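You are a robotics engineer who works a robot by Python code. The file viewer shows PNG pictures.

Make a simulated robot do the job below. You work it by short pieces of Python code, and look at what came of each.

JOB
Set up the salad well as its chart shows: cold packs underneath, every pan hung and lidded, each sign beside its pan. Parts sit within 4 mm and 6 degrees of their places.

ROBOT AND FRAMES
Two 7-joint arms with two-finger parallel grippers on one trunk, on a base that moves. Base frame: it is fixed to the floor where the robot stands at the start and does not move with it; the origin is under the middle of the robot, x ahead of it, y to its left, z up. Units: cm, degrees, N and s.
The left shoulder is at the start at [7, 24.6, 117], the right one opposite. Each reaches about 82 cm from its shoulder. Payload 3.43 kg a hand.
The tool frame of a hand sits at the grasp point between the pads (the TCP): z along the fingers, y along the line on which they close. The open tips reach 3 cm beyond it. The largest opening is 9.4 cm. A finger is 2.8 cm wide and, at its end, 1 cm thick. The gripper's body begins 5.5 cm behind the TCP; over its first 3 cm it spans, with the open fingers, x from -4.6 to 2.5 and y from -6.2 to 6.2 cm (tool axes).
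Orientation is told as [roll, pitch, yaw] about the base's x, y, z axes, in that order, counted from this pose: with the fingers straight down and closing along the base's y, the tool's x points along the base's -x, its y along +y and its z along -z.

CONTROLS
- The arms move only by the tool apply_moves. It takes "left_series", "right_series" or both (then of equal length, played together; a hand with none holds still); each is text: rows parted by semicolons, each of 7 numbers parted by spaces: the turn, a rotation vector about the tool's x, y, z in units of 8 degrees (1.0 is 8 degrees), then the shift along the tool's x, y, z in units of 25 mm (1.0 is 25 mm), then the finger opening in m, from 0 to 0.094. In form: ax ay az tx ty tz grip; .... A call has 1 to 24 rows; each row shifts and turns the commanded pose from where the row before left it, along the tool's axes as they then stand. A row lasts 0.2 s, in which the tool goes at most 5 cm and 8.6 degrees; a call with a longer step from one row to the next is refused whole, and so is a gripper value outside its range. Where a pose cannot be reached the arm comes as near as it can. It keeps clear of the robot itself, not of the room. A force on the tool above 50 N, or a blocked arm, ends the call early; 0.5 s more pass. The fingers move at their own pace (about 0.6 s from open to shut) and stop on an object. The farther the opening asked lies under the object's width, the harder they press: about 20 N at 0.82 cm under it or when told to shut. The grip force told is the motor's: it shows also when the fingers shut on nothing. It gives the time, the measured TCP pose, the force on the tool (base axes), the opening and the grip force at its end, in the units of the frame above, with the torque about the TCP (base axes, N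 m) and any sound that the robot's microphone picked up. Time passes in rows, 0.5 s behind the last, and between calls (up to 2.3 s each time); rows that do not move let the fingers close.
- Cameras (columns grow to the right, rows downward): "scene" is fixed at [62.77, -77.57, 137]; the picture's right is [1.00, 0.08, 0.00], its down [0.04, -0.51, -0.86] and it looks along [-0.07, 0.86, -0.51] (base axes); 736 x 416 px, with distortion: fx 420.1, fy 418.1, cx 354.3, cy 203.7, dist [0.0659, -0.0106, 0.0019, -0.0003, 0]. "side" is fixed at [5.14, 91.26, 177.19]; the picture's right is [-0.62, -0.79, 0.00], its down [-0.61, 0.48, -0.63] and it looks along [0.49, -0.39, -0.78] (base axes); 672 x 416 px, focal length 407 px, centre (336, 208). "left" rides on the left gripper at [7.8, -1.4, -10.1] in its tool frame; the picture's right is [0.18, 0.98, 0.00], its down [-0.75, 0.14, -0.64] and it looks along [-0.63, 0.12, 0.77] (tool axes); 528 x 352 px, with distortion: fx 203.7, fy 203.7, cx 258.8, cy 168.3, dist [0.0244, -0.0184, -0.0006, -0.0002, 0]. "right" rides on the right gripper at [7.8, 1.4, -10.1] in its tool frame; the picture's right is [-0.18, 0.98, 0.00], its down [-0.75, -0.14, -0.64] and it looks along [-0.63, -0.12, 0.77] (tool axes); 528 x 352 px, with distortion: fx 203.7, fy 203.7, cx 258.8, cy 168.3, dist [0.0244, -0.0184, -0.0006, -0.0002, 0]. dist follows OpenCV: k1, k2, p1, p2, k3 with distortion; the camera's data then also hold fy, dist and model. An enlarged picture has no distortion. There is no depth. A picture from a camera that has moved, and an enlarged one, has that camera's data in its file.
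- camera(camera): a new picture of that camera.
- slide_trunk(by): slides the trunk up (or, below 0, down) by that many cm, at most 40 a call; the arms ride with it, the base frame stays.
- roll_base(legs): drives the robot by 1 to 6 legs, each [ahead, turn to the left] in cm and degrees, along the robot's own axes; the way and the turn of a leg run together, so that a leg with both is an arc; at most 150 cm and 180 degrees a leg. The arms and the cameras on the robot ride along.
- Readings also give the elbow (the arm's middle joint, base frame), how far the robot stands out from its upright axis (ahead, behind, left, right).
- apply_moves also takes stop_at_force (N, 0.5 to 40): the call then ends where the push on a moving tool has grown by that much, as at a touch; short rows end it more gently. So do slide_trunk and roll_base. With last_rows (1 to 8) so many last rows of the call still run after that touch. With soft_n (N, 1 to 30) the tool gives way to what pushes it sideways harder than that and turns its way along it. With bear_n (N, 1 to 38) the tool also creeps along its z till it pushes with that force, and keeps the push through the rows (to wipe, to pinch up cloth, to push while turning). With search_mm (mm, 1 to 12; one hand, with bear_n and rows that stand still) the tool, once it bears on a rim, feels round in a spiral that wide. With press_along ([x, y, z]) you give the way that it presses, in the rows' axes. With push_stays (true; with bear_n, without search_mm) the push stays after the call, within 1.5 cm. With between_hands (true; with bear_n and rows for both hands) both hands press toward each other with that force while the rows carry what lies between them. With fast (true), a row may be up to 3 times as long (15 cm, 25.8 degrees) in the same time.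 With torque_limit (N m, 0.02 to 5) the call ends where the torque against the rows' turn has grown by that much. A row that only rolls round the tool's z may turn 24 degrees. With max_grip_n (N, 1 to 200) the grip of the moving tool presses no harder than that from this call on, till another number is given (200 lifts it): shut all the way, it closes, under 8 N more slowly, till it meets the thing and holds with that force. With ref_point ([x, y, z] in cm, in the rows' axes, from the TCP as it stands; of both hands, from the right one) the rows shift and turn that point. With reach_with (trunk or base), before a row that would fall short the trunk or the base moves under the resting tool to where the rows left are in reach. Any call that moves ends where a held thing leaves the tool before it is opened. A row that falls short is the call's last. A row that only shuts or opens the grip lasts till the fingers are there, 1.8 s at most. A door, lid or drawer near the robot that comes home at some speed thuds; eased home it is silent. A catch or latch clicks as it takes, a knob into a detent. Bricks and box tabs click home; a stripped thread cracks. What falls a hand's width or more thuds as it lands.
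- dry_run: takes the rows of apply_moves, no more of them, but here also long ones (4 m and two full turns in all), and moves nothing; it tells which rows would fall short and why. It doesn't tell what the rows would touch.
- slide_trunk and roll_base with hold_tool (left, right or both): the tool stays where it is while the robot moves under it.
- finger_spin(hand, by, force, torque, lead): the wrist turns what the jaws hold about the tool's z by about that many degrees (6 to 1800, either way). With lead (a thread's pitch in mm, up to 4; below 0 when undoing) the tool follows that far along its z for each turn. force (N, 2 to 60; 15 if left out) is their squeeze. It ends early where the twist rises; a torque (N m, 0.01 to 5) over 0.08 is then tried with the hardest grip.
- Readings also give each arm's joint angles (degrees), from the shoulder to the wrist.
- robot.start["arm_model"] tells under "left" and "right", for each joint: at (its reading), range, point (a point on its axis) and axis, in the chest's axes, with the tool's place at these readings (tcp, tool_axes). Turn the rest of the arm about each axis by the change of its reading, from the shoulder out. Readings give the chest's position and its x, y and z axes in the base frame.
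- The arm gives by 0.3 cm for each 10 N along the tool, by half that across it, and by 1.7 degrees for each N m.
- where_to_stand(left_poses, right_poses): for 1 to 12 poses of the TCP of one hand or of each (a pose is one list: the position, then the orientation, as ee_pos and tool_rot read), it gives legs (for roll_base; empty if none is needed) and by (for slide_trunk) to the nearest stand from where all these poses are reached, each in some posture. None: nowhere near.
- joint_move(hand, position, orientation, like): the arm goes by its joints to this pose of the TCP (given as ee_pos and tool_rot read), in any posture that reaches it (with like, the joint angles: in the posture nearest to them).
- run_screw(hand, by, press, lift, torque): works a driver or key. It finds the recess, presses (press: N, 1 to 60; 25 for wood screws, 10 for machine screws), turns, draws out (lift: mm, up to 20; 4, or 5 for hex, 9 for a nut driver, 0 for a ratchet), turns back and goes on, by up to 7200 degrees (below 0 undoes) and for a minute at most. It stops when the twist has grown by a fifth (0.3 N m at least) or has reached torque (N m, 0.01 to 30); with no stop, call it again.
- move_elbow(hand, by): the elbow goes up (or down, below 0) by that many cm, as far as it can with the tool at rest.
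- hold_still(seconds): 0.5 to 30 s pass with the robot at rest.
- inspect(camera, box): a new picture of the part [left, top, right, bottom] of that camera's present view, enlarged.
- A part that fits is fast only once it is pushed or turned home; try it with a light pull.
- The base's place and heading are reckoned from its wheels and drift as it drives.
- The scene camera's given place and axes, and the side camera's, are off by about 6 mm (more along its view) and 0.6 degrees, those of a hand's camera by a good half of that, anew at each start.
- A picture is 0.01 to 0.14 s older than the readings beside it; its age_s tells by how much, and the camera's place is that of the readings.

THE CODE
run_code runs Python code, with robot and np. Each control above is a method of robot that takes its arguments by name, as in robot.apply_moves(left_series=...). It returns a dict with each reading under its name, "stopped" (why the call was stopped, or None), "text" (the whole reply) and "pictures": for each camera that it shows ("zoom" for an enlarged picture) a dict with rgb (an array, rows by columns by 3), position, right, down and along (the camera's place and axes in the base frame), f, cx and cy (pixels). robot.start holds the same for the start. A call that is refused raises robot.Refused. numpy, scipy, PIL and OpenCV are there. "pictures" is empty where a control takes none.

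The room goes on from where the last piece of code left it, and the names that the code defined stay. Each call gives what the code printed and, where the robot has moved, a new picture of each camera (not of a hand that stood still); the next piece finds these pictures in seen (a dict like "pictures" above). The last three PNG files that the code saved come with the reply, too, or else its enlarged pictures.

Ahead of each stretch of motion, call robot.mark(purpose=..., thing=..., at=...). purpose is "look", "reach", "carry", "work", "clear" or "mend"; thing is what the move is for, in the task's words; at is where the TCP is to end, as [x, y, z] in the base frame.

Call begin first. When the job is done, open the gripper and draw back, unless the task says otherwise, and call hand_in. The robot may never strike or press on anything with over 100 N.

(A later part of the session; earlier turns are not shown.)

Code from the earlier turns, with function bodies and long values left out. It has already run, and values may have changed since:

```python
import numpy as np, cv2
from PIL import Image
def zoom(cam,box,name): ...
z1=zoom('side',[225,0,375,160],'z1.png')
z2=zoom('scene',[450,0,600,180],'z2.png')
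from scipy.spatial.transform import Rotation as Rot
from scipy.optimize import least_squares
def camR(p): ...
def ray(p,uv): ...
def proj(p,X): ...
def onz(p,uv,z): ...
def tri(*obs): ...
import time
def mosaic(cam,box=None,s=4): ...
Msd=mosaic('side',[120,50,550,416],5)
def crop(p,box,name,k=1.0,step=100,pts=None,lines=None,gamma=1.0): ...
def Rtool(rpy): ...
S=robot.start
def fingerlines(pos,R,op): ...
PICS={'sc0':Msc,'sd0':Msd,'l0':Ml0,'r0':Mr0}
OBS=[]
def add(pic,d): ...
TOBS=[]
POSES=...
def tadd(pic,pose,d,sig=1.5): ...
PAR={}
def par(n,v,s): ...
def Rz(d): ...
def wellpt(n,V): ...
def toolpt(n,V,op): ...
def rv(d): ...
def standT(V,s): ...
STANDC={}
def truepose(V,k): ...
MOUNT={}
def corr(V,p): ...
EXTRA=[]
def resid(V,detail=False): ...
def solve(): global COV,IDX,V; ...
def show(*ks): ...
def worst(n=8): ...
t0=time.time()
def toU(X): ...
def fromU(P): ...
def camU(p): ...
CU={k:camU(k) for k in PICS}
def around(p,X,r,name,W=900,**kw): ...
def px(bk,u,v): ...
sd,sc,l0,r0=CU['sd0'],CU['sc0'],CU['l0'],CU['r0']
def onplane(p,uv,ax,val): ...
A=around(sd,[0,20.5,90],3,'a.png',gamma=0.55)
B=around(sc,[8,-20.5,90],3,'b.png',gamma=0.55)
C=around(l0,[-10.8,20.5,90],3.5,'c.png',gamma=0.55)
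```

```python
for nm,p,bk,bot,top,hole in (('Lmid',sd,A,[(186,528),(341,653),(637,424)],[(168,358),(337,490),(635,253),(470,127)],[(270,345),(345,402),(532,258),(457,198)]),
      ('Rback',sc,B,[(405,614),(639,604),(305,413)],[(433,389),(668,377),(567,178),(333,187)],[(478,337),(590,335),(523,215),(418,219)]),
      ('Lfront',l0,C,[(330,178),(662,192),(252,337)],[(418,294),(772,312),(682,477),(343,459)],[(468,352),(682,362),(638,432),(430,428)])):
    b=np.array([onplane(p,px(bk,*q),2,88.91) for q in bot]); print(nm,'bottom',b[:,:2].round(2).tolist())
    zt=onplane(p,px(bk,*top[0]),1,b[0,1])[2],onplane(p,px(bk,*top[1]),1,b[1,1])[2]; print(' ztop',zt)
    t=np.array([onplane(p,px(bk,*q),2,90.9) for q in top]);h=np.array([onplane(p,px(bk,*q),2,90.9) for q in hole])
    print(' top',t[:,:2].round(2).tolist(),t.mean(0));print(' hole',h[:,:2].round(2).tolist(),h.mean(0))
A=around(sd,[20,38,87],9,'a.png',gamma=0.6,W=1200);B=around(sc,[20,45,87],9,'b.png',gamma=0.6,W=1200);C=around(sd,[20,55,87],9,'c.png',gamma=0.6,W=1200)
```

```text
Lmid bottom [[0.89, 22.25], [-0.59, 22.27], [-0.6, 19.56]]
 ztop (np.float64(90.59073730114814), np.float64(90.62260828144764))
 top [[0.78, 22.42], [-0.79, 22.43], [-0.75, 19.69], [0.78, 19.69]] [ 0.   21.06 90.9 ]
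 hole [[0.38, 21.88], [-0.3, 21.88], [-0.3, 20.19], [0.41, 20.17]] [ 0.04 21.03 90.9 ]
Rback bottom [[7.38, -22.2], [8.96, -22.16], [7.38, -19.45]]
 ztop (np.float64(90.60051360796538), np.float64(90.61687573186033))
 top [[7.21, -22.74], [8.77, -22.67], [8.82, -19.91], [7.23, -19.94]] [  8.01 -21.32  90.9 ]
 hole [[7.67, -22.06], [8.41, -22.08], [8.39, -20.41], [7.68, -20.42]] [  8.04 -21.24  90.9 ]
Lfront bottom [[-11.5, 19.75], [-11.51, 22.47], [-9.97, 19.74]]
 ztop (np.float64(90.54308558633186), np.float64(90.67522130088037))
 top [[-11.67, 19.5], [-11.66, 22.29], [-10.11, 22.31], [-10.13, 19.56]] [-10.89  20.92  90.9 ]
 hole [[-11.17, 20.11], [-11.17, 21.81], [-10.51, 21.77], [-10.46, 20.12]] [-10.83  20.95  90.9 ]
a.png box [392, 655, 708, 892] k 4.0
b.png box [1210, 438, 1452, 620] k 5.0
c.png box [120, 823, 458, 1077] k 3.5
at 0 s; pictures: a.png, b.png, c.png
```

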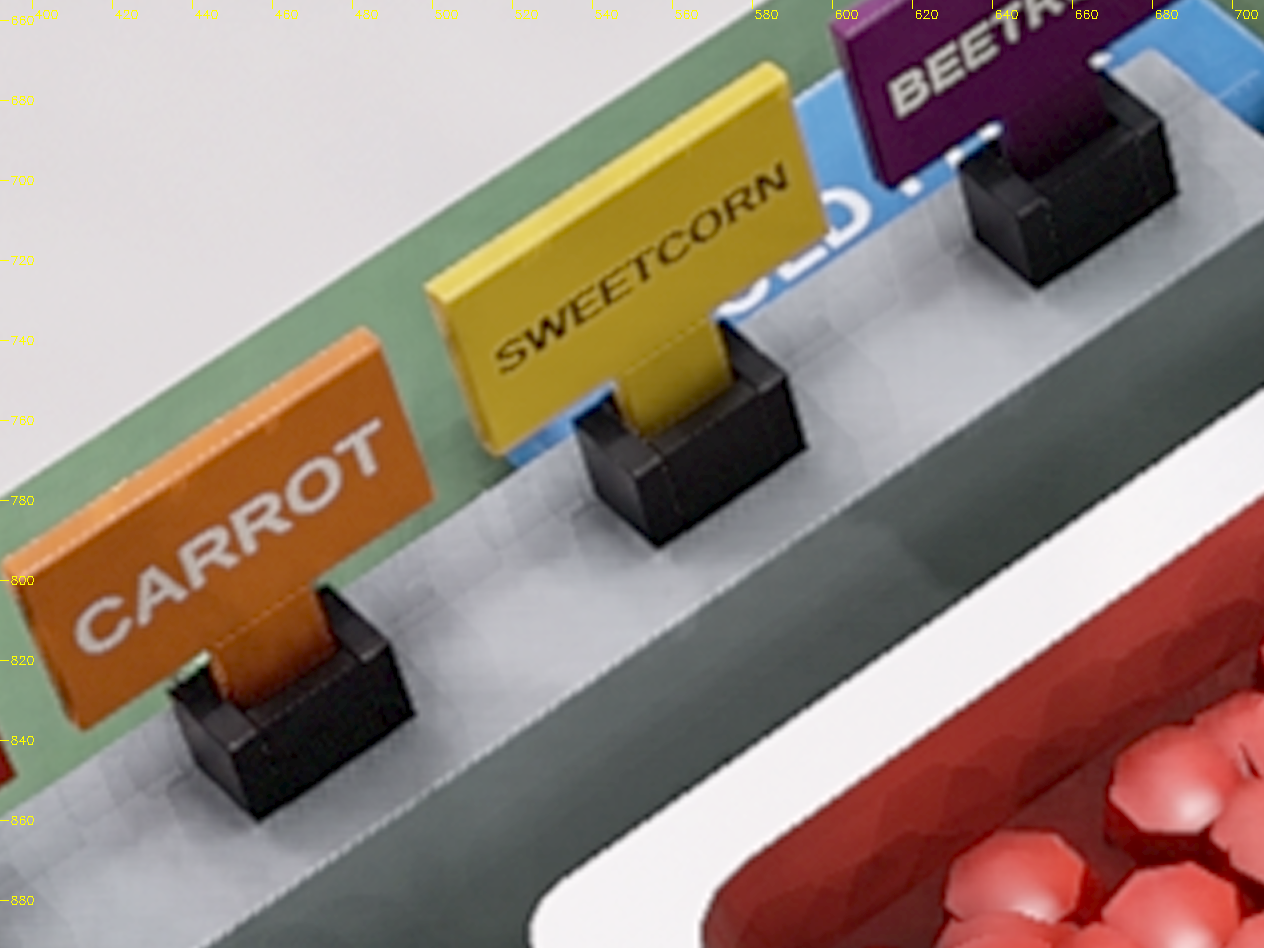

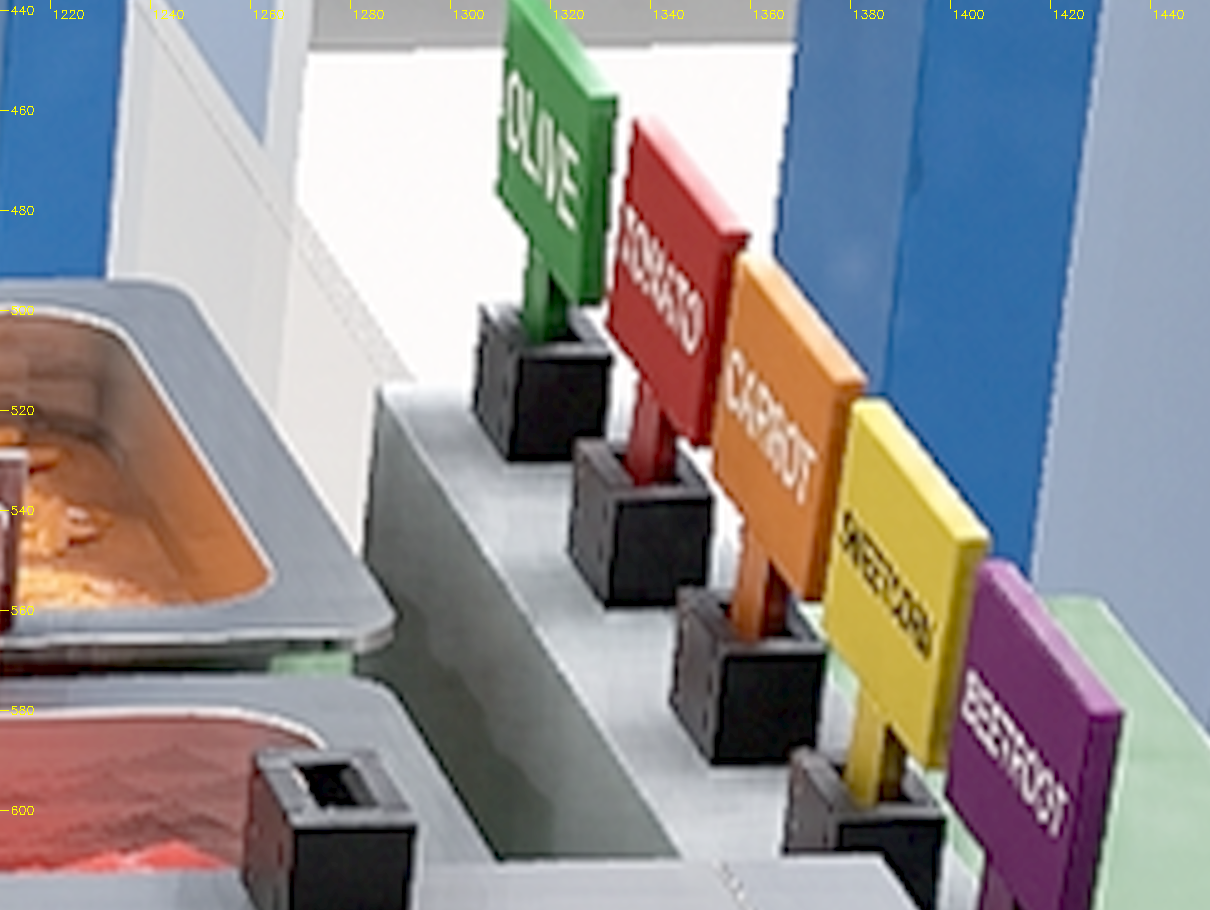

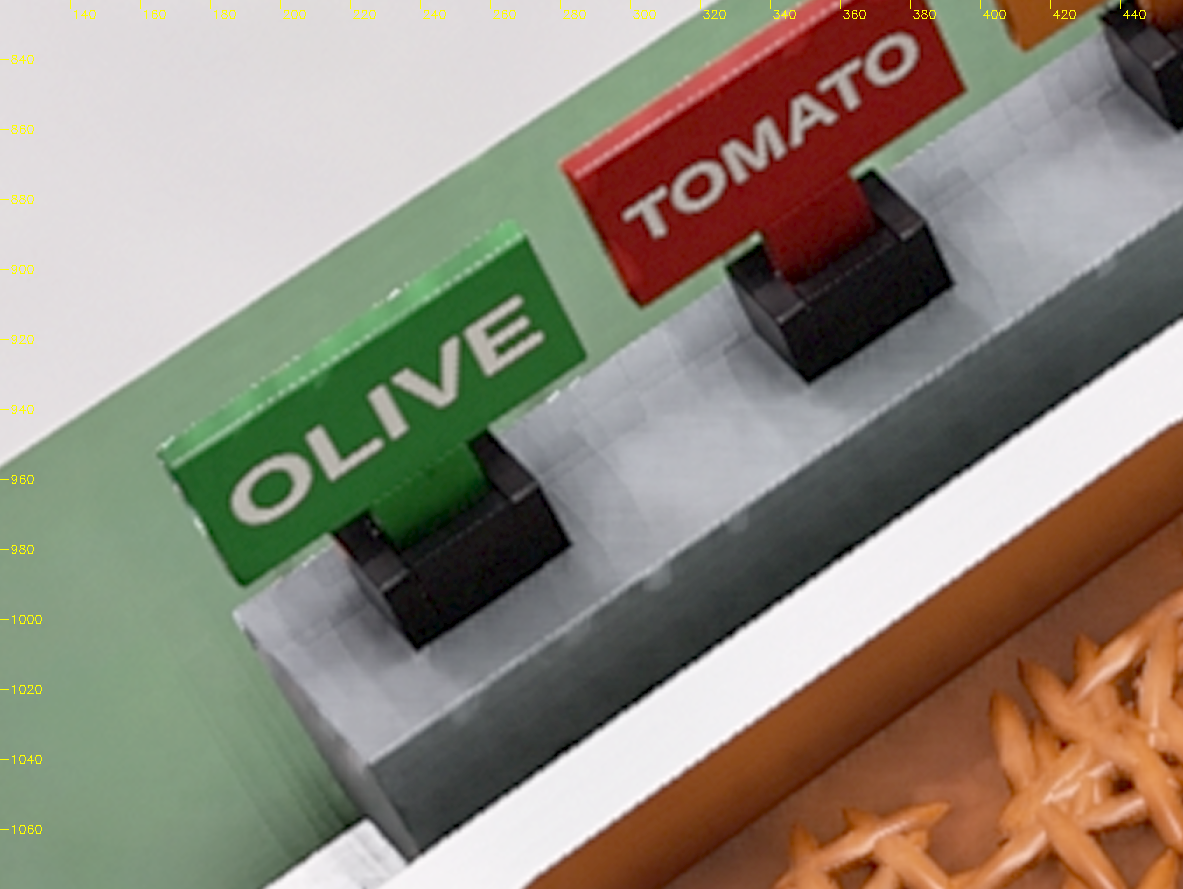

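```python
print('sweet TR front',tri((sd,px(A,787,79)),(sc,px(B,957,543))),'TL',tri((sd,px(A,441,305)),(sc,px(B,853,403))),'BR',tri((sd,px(A,830,232)),(sc,px(B,925,768))),'BL',tri((sd,px(A,494,457)),(sc,px(B,823,630))))
print('carrot TR',tri((sd,px(A,380,342)),(sc,px(B,835,385))),'TL',tri((sd,px(A,14,578)),(sc,px(B,738,253))),'BR',tri((sd,px(A,436,498)),(sc,px(B,805,601))))
print('olive TR',tri((sd,px(C,525,235)),(sc,px(B,590,98))),'BR',tri((sd,px(C,587,355)),(sc,px(B,577,304))),'BL',tri((sd,px(C,243,586)),(sc,px(B,497,195))))
print('tomato BR',tri((sd,px(C,966,90)),(sc,px(B,690,445))),'TL',tri((sd,px(C,574,180)),(sc,px(B,633,121))))
print('beet TL',tri((sd,px(A,848,42)),(sc,px(B,982,562))),'BL',tri((sd,px(A,890,190)),(sc,px(B,945,793))))
print('sock olive FR bottom',tri((sd,px(C,571,543)),(sc,px(B,508,461))),'sock tomato',tri((sd,px(C,955,286)),(sc,px(B,607,607))),'sock carrot',tri((sd,px(A,415,714)),(sc,px(B,710,764))))
print('rack corner',tri((sd,px(C,372,763)),(sc,px(B,379,388))))
A=around(sc,[-12,45,85],20,'a.png',gamma=0.7,W=1400);B=around(sd,[-15,45,85],18,'b.png',gamma=0.8,W=1200);C=around(l0,[-8,42,85],20,'c.png',gamma=0.9,W=1200)
```

```text
sweet TR front (array([22.  , 33.04, 89.75]), [0.14, 0.14]) TL (array([22.01, 39.04, 89.78]), [0.13, 0.13]) BR (array([21.93, 33.07, 86.51]), [0.13, 0.13]) BL (array([21.96, 39.04, 86.45]), [0.14, 0.14])
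carrot TR (array([22.03, 40.04, 89.75]), [0.17, 0.17]) TL (array([22.03, 46.03, 89.83]), [0.18, 0.18]) BR (array([21.92, 40.08, 86.51]), [0.12, 0.12])
olive TR (array([21.61, 54.11, 89.79]), [0.17, 0.17]) BR (array([21.72, 54.1 , 86.54]), [0.16, 0.16]) BL (array([21.75, 60.02, 86.49]), [0.18, 0.18])
tomato BR (array([21.89, 47.11, 86.56]), [0.16, 0.16]) TL (array([22.04, 53.02, 89.74]), [0.16, 0.16])
beet TL (array([22.01, 31.98, 89.79]), [0.07, 0.07]) BL (array([21.93, 31.97, 86.54]), [0.12, 0.12])
sock olive FR bottom (array([21.27, 55.71, 83.51]), [0.17, 0.17]) sock tomato (array([21.26, 48.71, 83.48]), [0.12, 0.12]) sock carrot (array([21.25, 41.7 , 83.51]), [0.15, 0.15])
rack corner (array([20.09, 60.  , 83.34]), [0.16, 0.16])
a.png box [630, 361, 1171, 766] k 2.5
b.png box [504, 990, 1242, 1544] k 1.5
c.png box [1534, 380, 2255, 920] k 1.5
at 0 s; pictures: a.png, b.png, c.png
```

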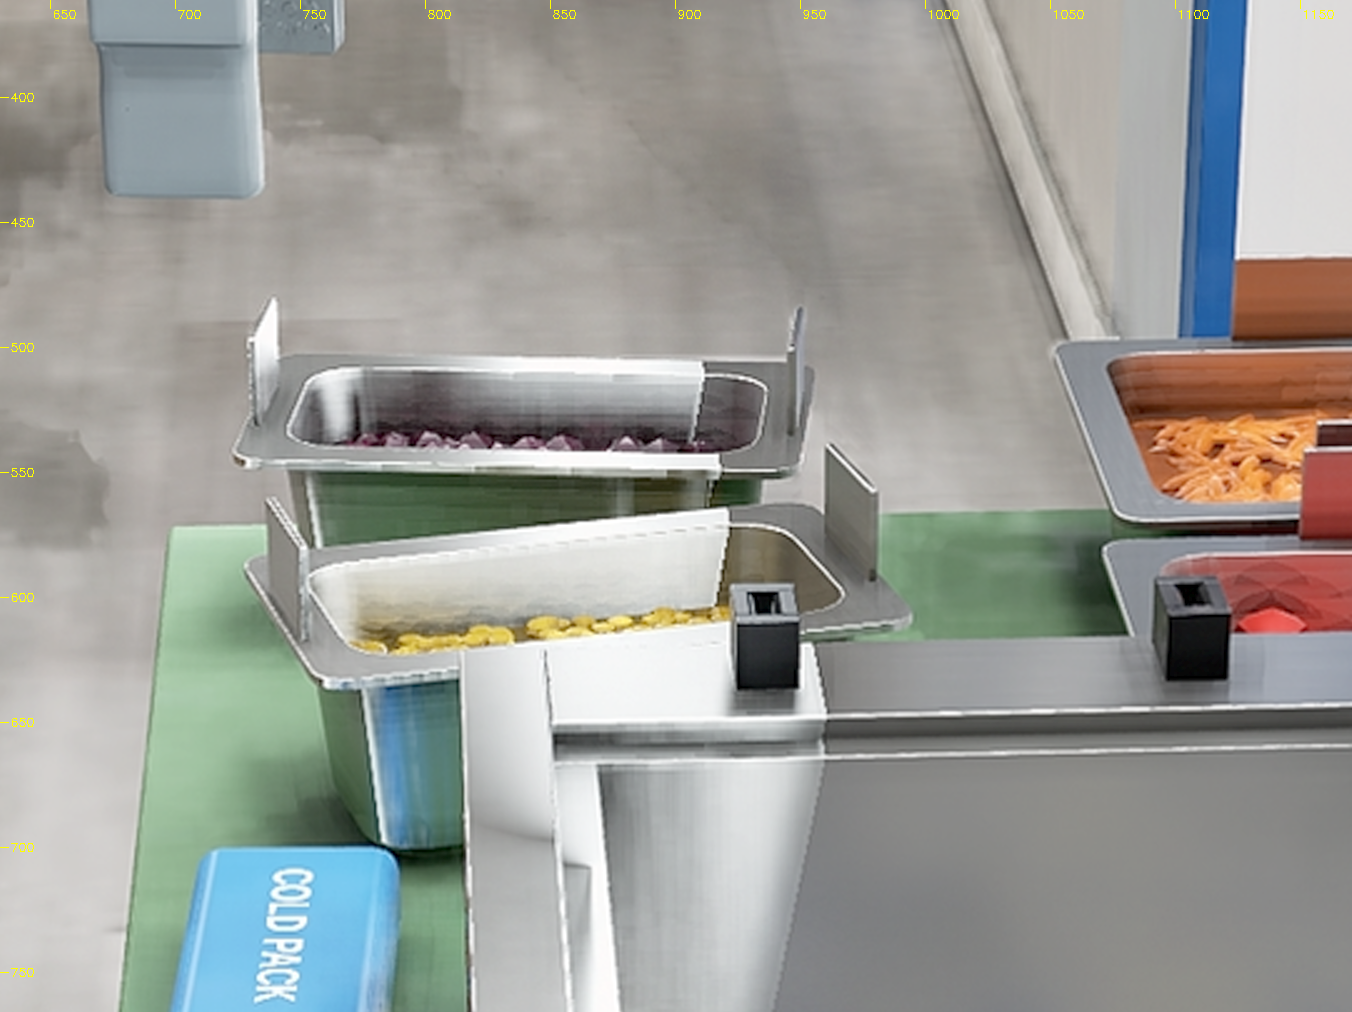

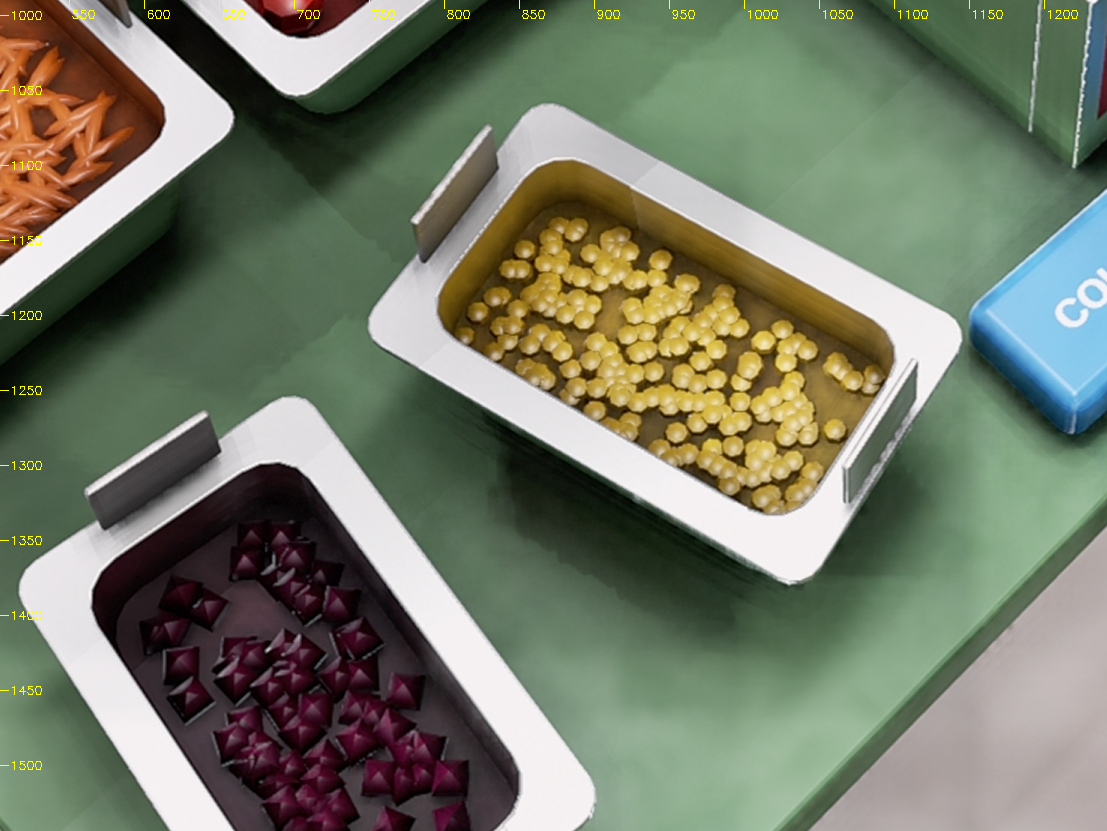

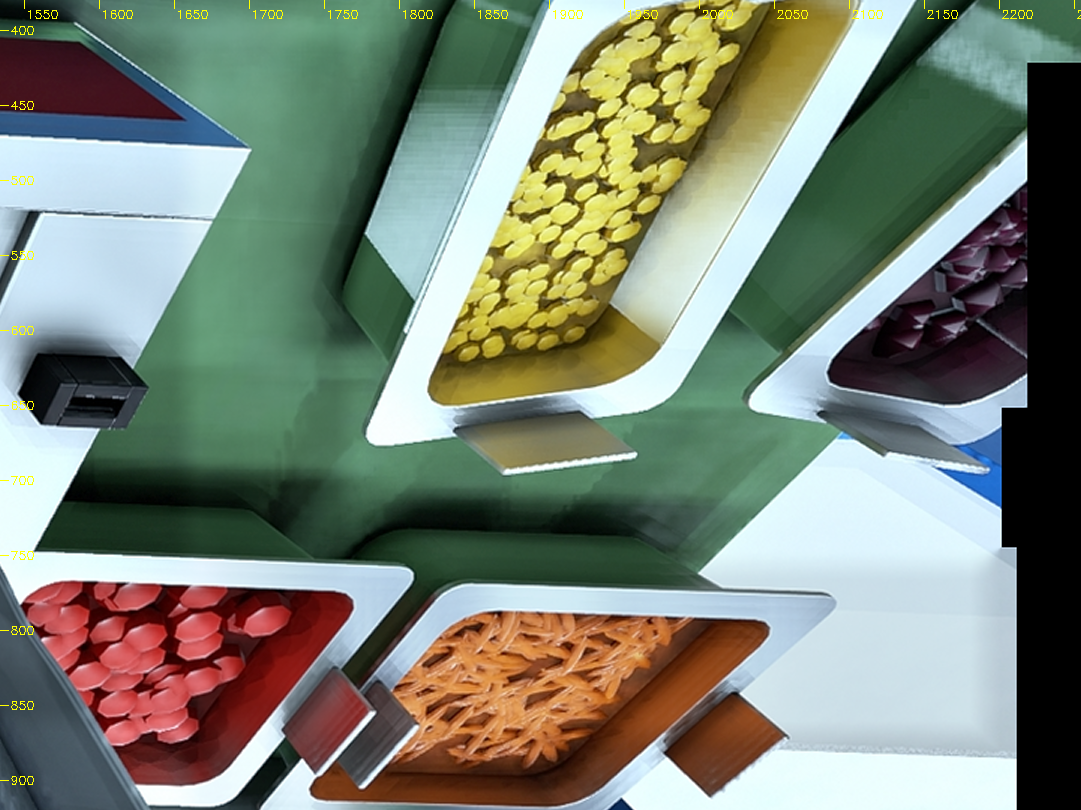

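```python
add('sd0',dict(swBr=px(B,489,126),swBl=px(B,413,220),swFr=px(B,913,361),swFl=px(B,845,469),beBr=px(B,206,412),beBl=px(B,86,491)))
add('sc0',dict(swBr=px(A,877,490),swBl=px(A,829,445),swFr=px(A,303,547),swFl=px(A,270,499),beBr=px(A,791,344),beBl=px(A,801,308)))
add('l0',dict(swBr=px(C,505,472),swBl=px(C,636,455),beBr=px(C,885,455),beBl=px(C,989,471)))
A1=([392,655],4.0);B1=([1210,438],5.0);C1=([120,823],3.5)
add('sd0',dict(sg1=px(A1,787,79),sg2=px(A1,14,578),sg3=px(C1,243,586),sg4=px(C1,571,543),sg5=px(A1,415,714)))
add('sc0',dict(sg1=px(B1,957,543),sg2=px(B1,738,253),sg3=px(B1,497,195),sg4=px(B1,508,461),sg5=px(B1,710,764)))
EXTRA.append(lambda V,C:(np.array([V['pt_'+n][2] for n in ('swBl','swFr','swFl','beBr','beBl')])-V['pt_swBr'][2])/0.04)
solve();show('cam_scene','cam_side','cam_left','well','wdim');worst()
CU={k:camU(k) for k in PICS};sd,sc,l0,r0=CU['sd0'],CU['sc0'],CU['l0'],CU['r0']
for n in ('swBr','swBl','swFr','swFl','beBr','beBl','sg1','sg2','sg3','sg4','sg5','k1','k2','k3','k4','k5','barLf','barLb','barRf','barRb'): print(n,toU(V['pt_'+n]))
def ortho(p,ur,vr,z,name=None,s=20,lines=None,gamma=1.0,grid=5,pts=None):
    # view from above, front at the bottom: columns = -v, rows = -u
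    us=ur[1]-np.arange(int((ur[1]-ur[0])*s))/s; vs=vr[1]-np.arange(int((vr[1]-vr[0])*s))/s
    UU,VV=np.meshgrid(us,vs,indexing='ij'); X=np.stack([UU.ravel(),VV.ravel(),np.full(UU.size,z)],1)
    uv=proj(p,X).astype(np.float32); uv[((X-p['position'])@p['along'])<0.5]=-10
    im=cv2.remap(p['rgb'],uv[:,0].reshape(UU.shape),uv[:,1].reshape(UU.shape),cv2.INTER_CUBIC)
    if gamma!=1: im=(255*(im/255.)**gamma).astype(np.uint8)
    if name is None and lines is None and grid==0: return im
    for u in np.arange(np.ceil(ur[0]/grid)*grid,ur[1],grid):
        y=int(round((ur[1]-u)*s)); cv2.line(im,(0,y),(8,y),(255,255,0),1); cv2.putText(im,'%g'%u,(10,y+4),0,0.4,(255,255,0),1)
        for v in np.arange(np.ceil(vr[0]/grid)*grid,vr[1],grid): cv2.drawMarker(im,(int(round((vr[1]-v)*s)),y),(255,255,0),cv2.MARKER_CROSS,4,1)
    for v in np.arange(np.ceil(vr[0]/grid)*grid,vr[1],grid):
        x=int(round((vr[1]-v)*s)); cv2.line(im,(x,0),(x,8),(255,255,0),1); cv2.putText(im,'%g'%v,(x+2,18),0,0.4,(255,255,0),1)
    for L in (lines or []):
        L=np.array(L); q=np.stack([(vr[1]-L[:,1])*s,(ur[1]-L[:,0])*s],1)
        cv2.polylines(im,[np.round(q*16).astype(np.int32)],False,(255,0,255),1,cv2.LINE_AA,4)
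    if name: Image.fromarray(im).save(name)
    return im
_=ortho(sd,[-30,32],[20,68],84.5,'a.png',s=20)
_=ortho(sc,[-28,30],[-64,-20],84.5,'b.png',s=20)
```

```text
cost 78.93741369866181 n 413
cam_scene [-0.21 -0.06 -0.08 -0.52  0.06 -0.22] +- [0.2  0.26 0.21 0.07 0.07 0.11]
cam_side [-0.05 -0.14 -0.32 -0.17  0.22  0.24] +- [0.23 0.26 0.26 0.08 0.08 0.12]
cam_left [ 0.47 -0.39 -0.11 -0.   -0.25 -0.15] +- [0.06 0.03 0.16 0.09 0.12 0.12]
well [66.98 29.25  7.74 88.96] +- [0.12 0.11 0.11 0.2 ]
wdim [18.49 22.95 10.92] +- [0.06 0.07 0.07]
[(('r0', 'BLrf'), [5.6, 1.7]), (('r0', 'FLlb'), [-4.5, -0.7]), (('sc0', 'FLlb'), [-2.9, 0.2]), (('sd0', 'k3'), [-0.4, 2.4]), (('sd0', 'barLf'), [2.4, 0.4]), (('l0', 'k3'), [-1.4, 1.9]), (('l0', 'BRrb'), [-2.0, -0.6]), (('l0', 'barLf'), [0.1, 2.0])]
swBr [-6.46 39.98 87.23]
swBl [-7.45 44.14 87.24]
swFr [-22.76  36.22  87.23]
swFl [-23.78  40.37  87.22]
beBr [-7.95 53.14 87.23]
beBl [-7.44 57.45 87.24]
sg1 [21.99 33.03 89.78]
sg2 [22.03 46.01 89.87]
sg3 [21.74 59.97 86.53]
sg4 [21.27 55.66 83.56]
sg5 [21.25 41.67 83.55]
k1 [-13.29 -56.21  81.12]
k2 [-13.08 -43.05  81.13]
k3 [-10.05 -31.66  81.11]
k4 [ 16.21 -50.12  81.12]
k5 [ 16.9  -33.93  81.11]
barLf [-25.36 -21.26  79.69]
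barLb [-23.23 -21.2   79.69]
barRf [-25.13 -53.6   79.69]
barRb [-22.94 -53.6   79.69]
at 0 s; pictures: a.png, b.png
```

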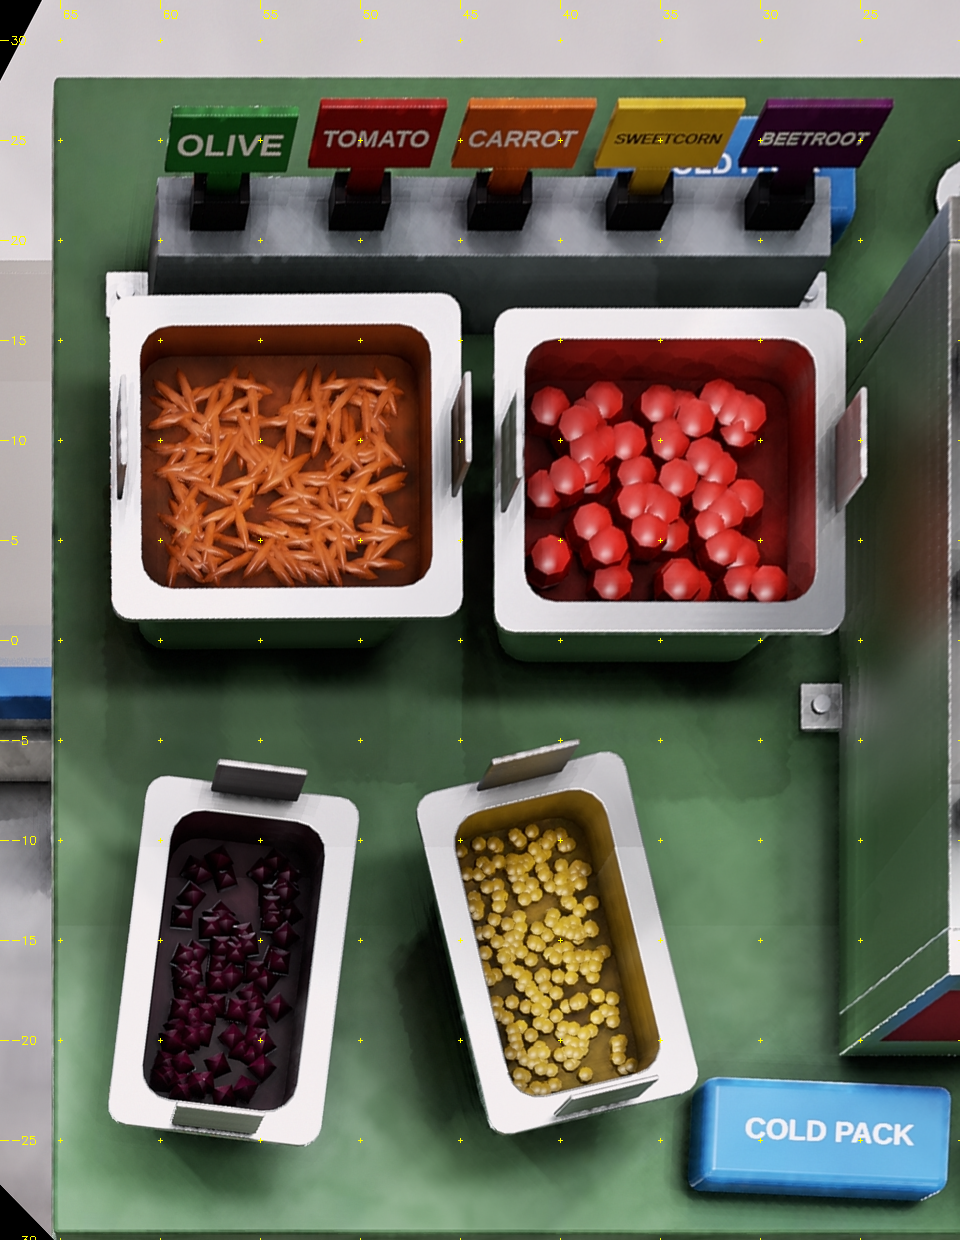

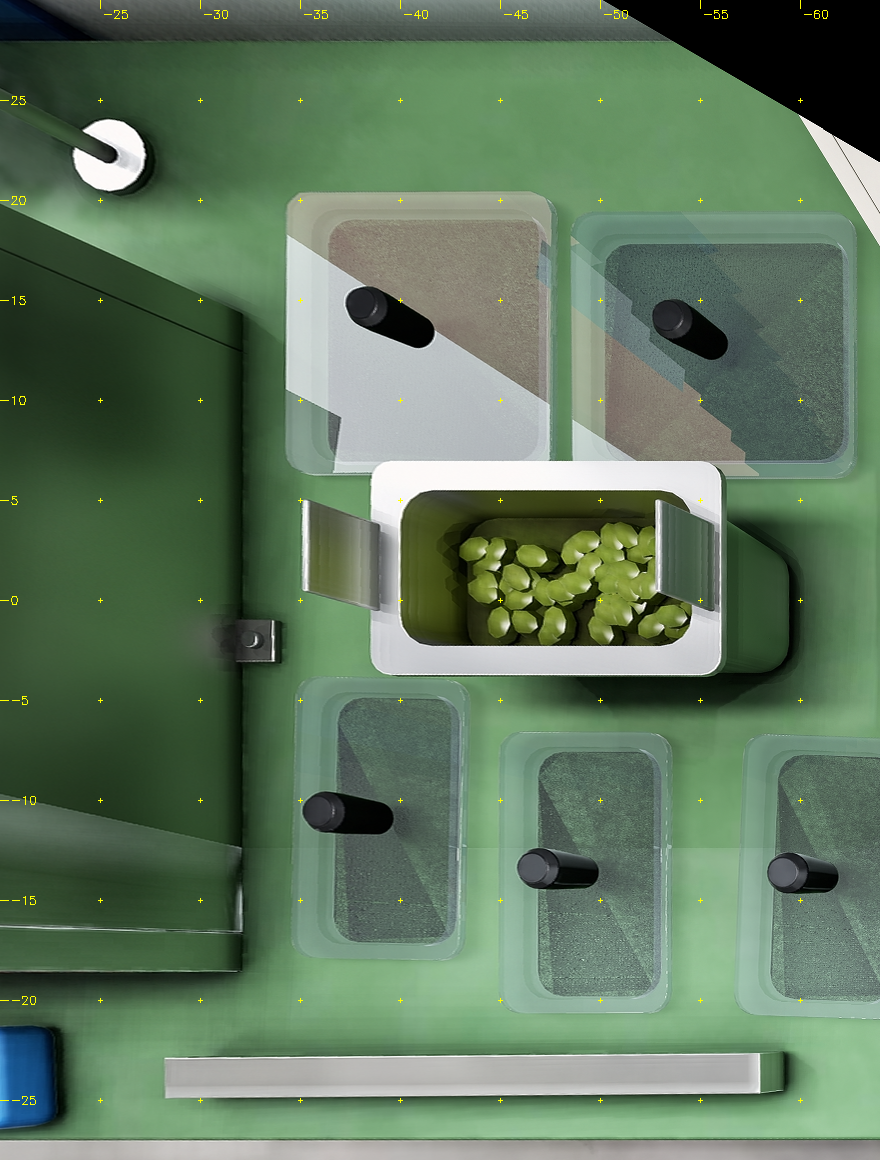

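```python
A=around(sc,[28,27,82],10,'a.png',gamma=0.8,W=1100)
_=ortho(sd,[15,36],[15,45],80.4,'b.png',s=36,grid=2)
crop(Msd,[450,0,1350,700],'c.png',1.2)
```

```text
a.png box [1351, 573, 1644, 793] k 4.0
at 0 s; pictures: a.png, b.png, c.png
```

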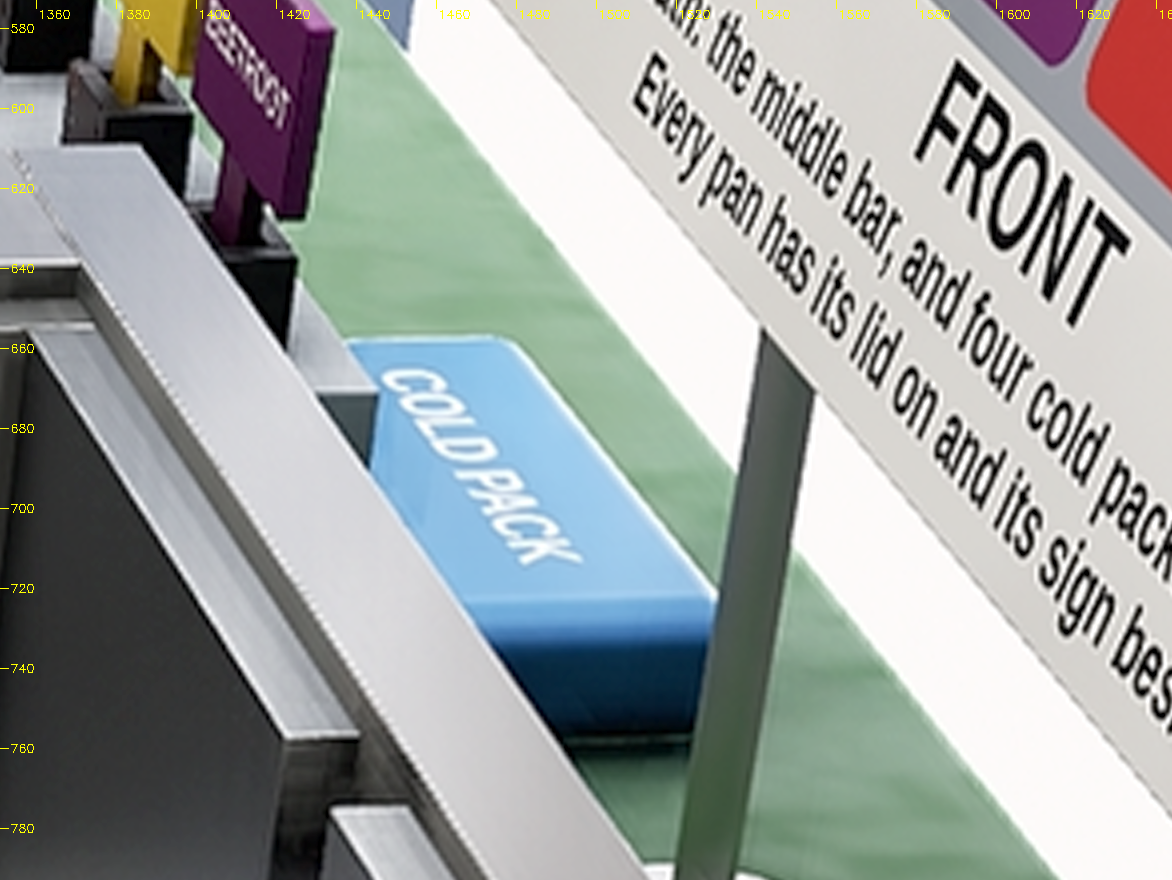

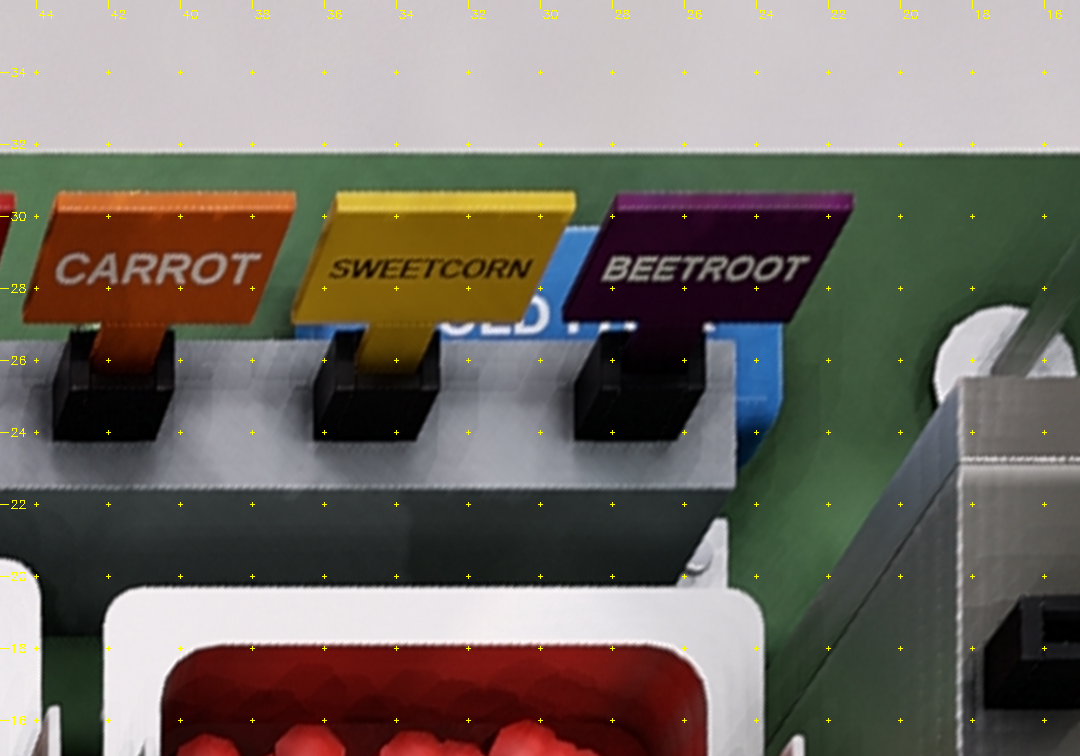

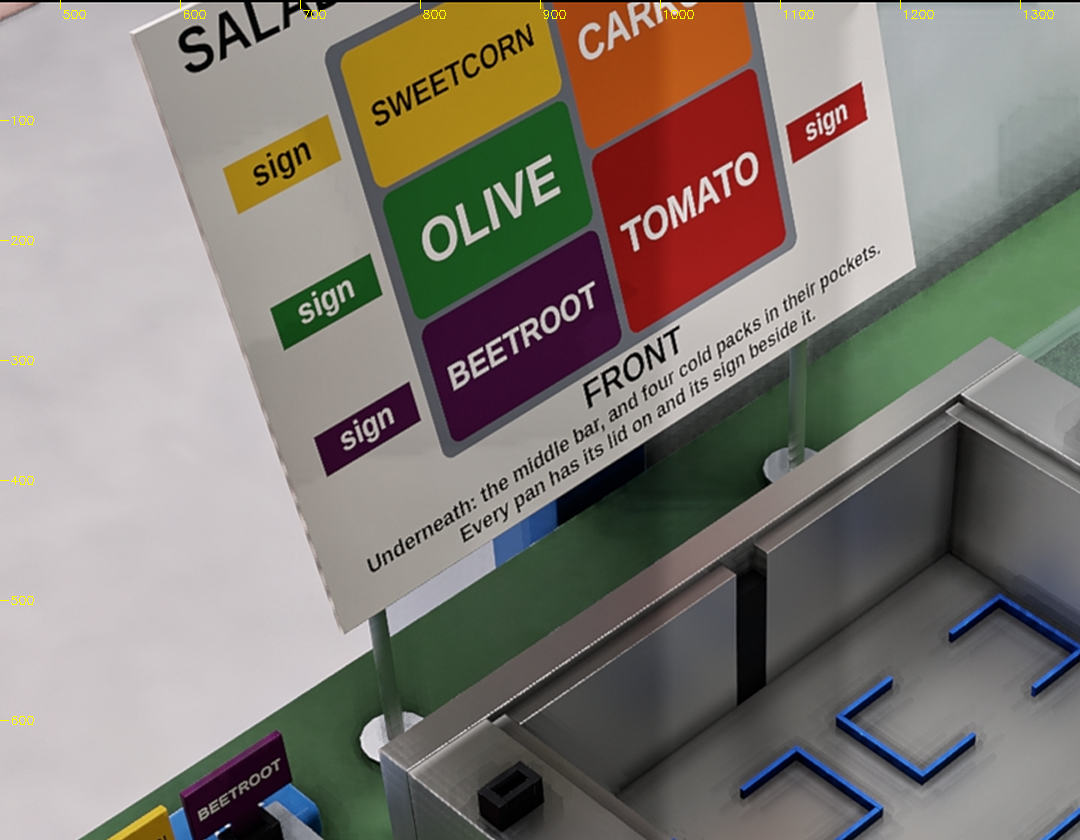

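```python
C2=([450,0],1.2)
print('chart BL',tri((sd,px(C2,344,633)),(sc,(1468,568))),'BR',tri((sd,px(C2,916,268)),(sc,(1724,869))))
print('chart TL',tri((sd,px(C2,134,32)),(camU(dict(z2,cam='scene')),(326,30))),'TR',tri((camU(dict(z1,cam='side')),(456,2)),(camU(dict(z2,cam='scene')),(508,94))))
print('post L foot',onz(sc,(1528,803),78.4),'post R foot',onz(sc,(1713,1068),78.4))
print('rack right end top back',onz(sc,px(A,376,391),83.5),onz(sd,proj(sd,[26.55,24.6,80.4])[0],83.5),onz(sd,proj(sd,[22.45,24.6,80.4])[0],83.5))
a=ortho(sd,[-30,-17],[-14,34],80.4,s=28,grid=2);b=ortho(l0,[-30,-17],[-14,34],80.4,s=28,grid=2);c=ortho(sc,[-30,-17],[-14,34],80.4,s=28,grid=2)
Image.fromarray(np.vstack([a,b,c])).save('a.png')
_=ortho(sc,[15,36],[15,45],80.4,'b.png',s=36,grid=2)
B=around(sd,[25,25,81],4,'c.png',gamma=0.7,W=1000)
```

```text
chart BL (array([22.86, 20.89, 92.46]), [0.08, 0.08]) BR (array([ 22.84, -21.11,  92.56]), [0.06, 0.06])
chart TL (array([ 30.4 ,  20.99, 121.47]), [0.21, 0.21]) TR (array([ 30.6 , -20.83, 121.43]), [0.05, 0.05])
post L foot [27.17 15.72 78.4 ] post R foot [ 27.09 -16.11  78.4 ]
rack right end top back [23.84 25.88 83.5 ] [23.99 26.05 83.5 ] [20.02 26.05 83.5 ]
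c.png box [625, 629, 751, 724] k 8.0
at 0 s; pictures: a.png, b.png, c.png
```

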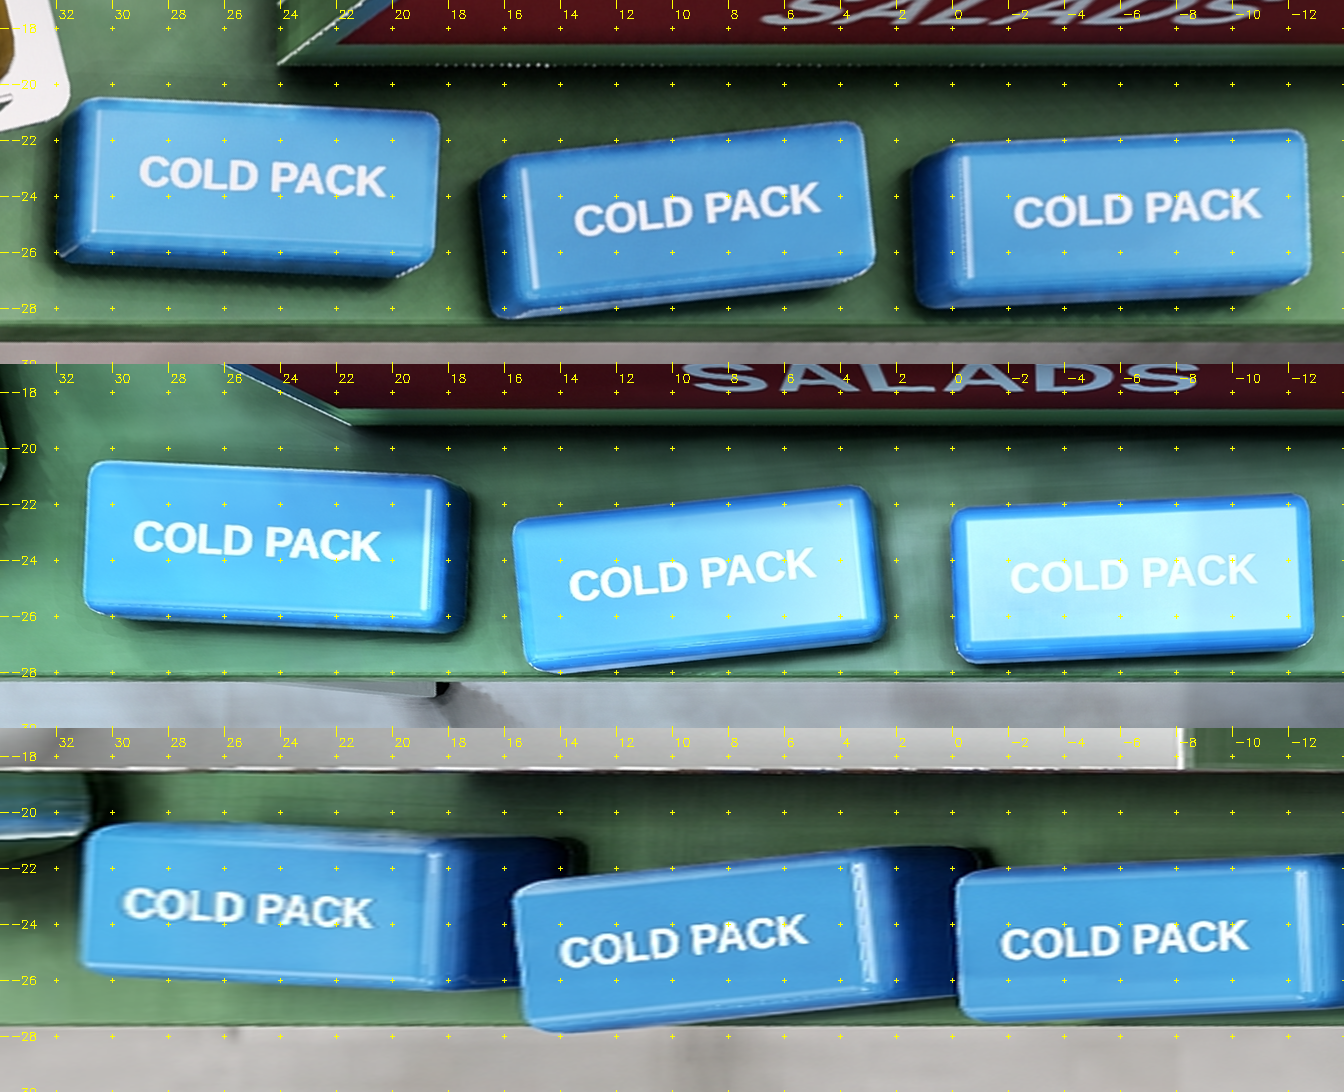

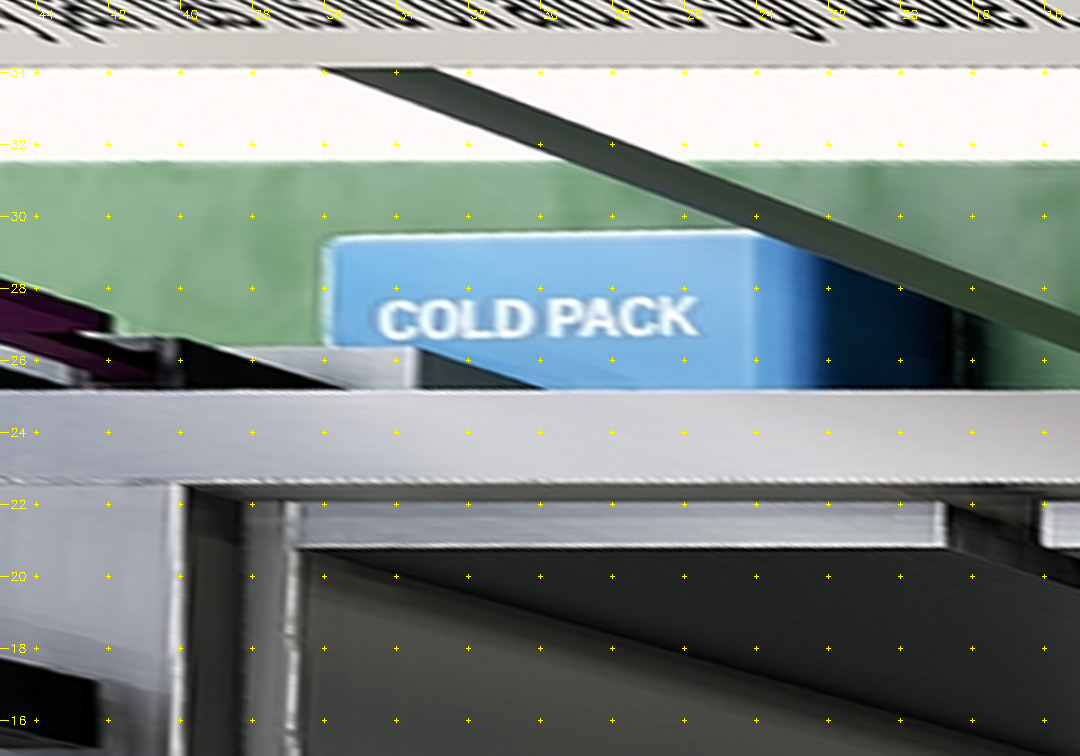

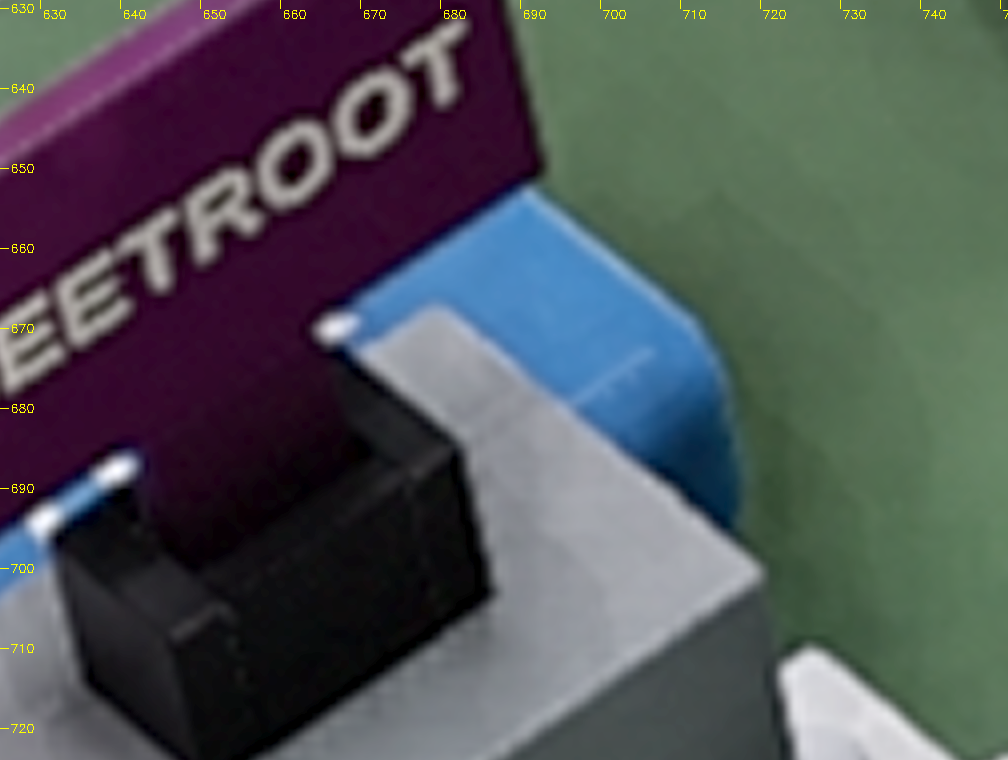

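```python
Bsc=mosaic('scene',[0,0,300,416],2.5); Bsd=mosaic('side',[430,0,672,416],2.5)
def nom(p): return corr(V,p)
bsc,bsd=nom(Bsc),nom(Bsd)
def boxl(x0,x1,y0,y1,z0,z1):
    a=[[x0,y0],[x1,y0],[x1,y1],[x0,y1],[x0,y0]]
    L=[np.array([[x,y,z] for x,y in a],float) for z in (z0,z1)]
    return L+[np.array([[x,y,z0],[x,y,z1]],float) for x,y in a[:4]]
crop(bsc,[0,0,bsc['rgb'].shape[1],bsc['rgb'].shape[0]],'a.png',1,gamma=0.6)
crop(bsd,[0,0,bsd['rgb'].shape[1],bsd['rgb'].shape[0]],'b.png',1,gamma=0.6)
```

```text
at 0 s; pictures: a.png, b.png
```

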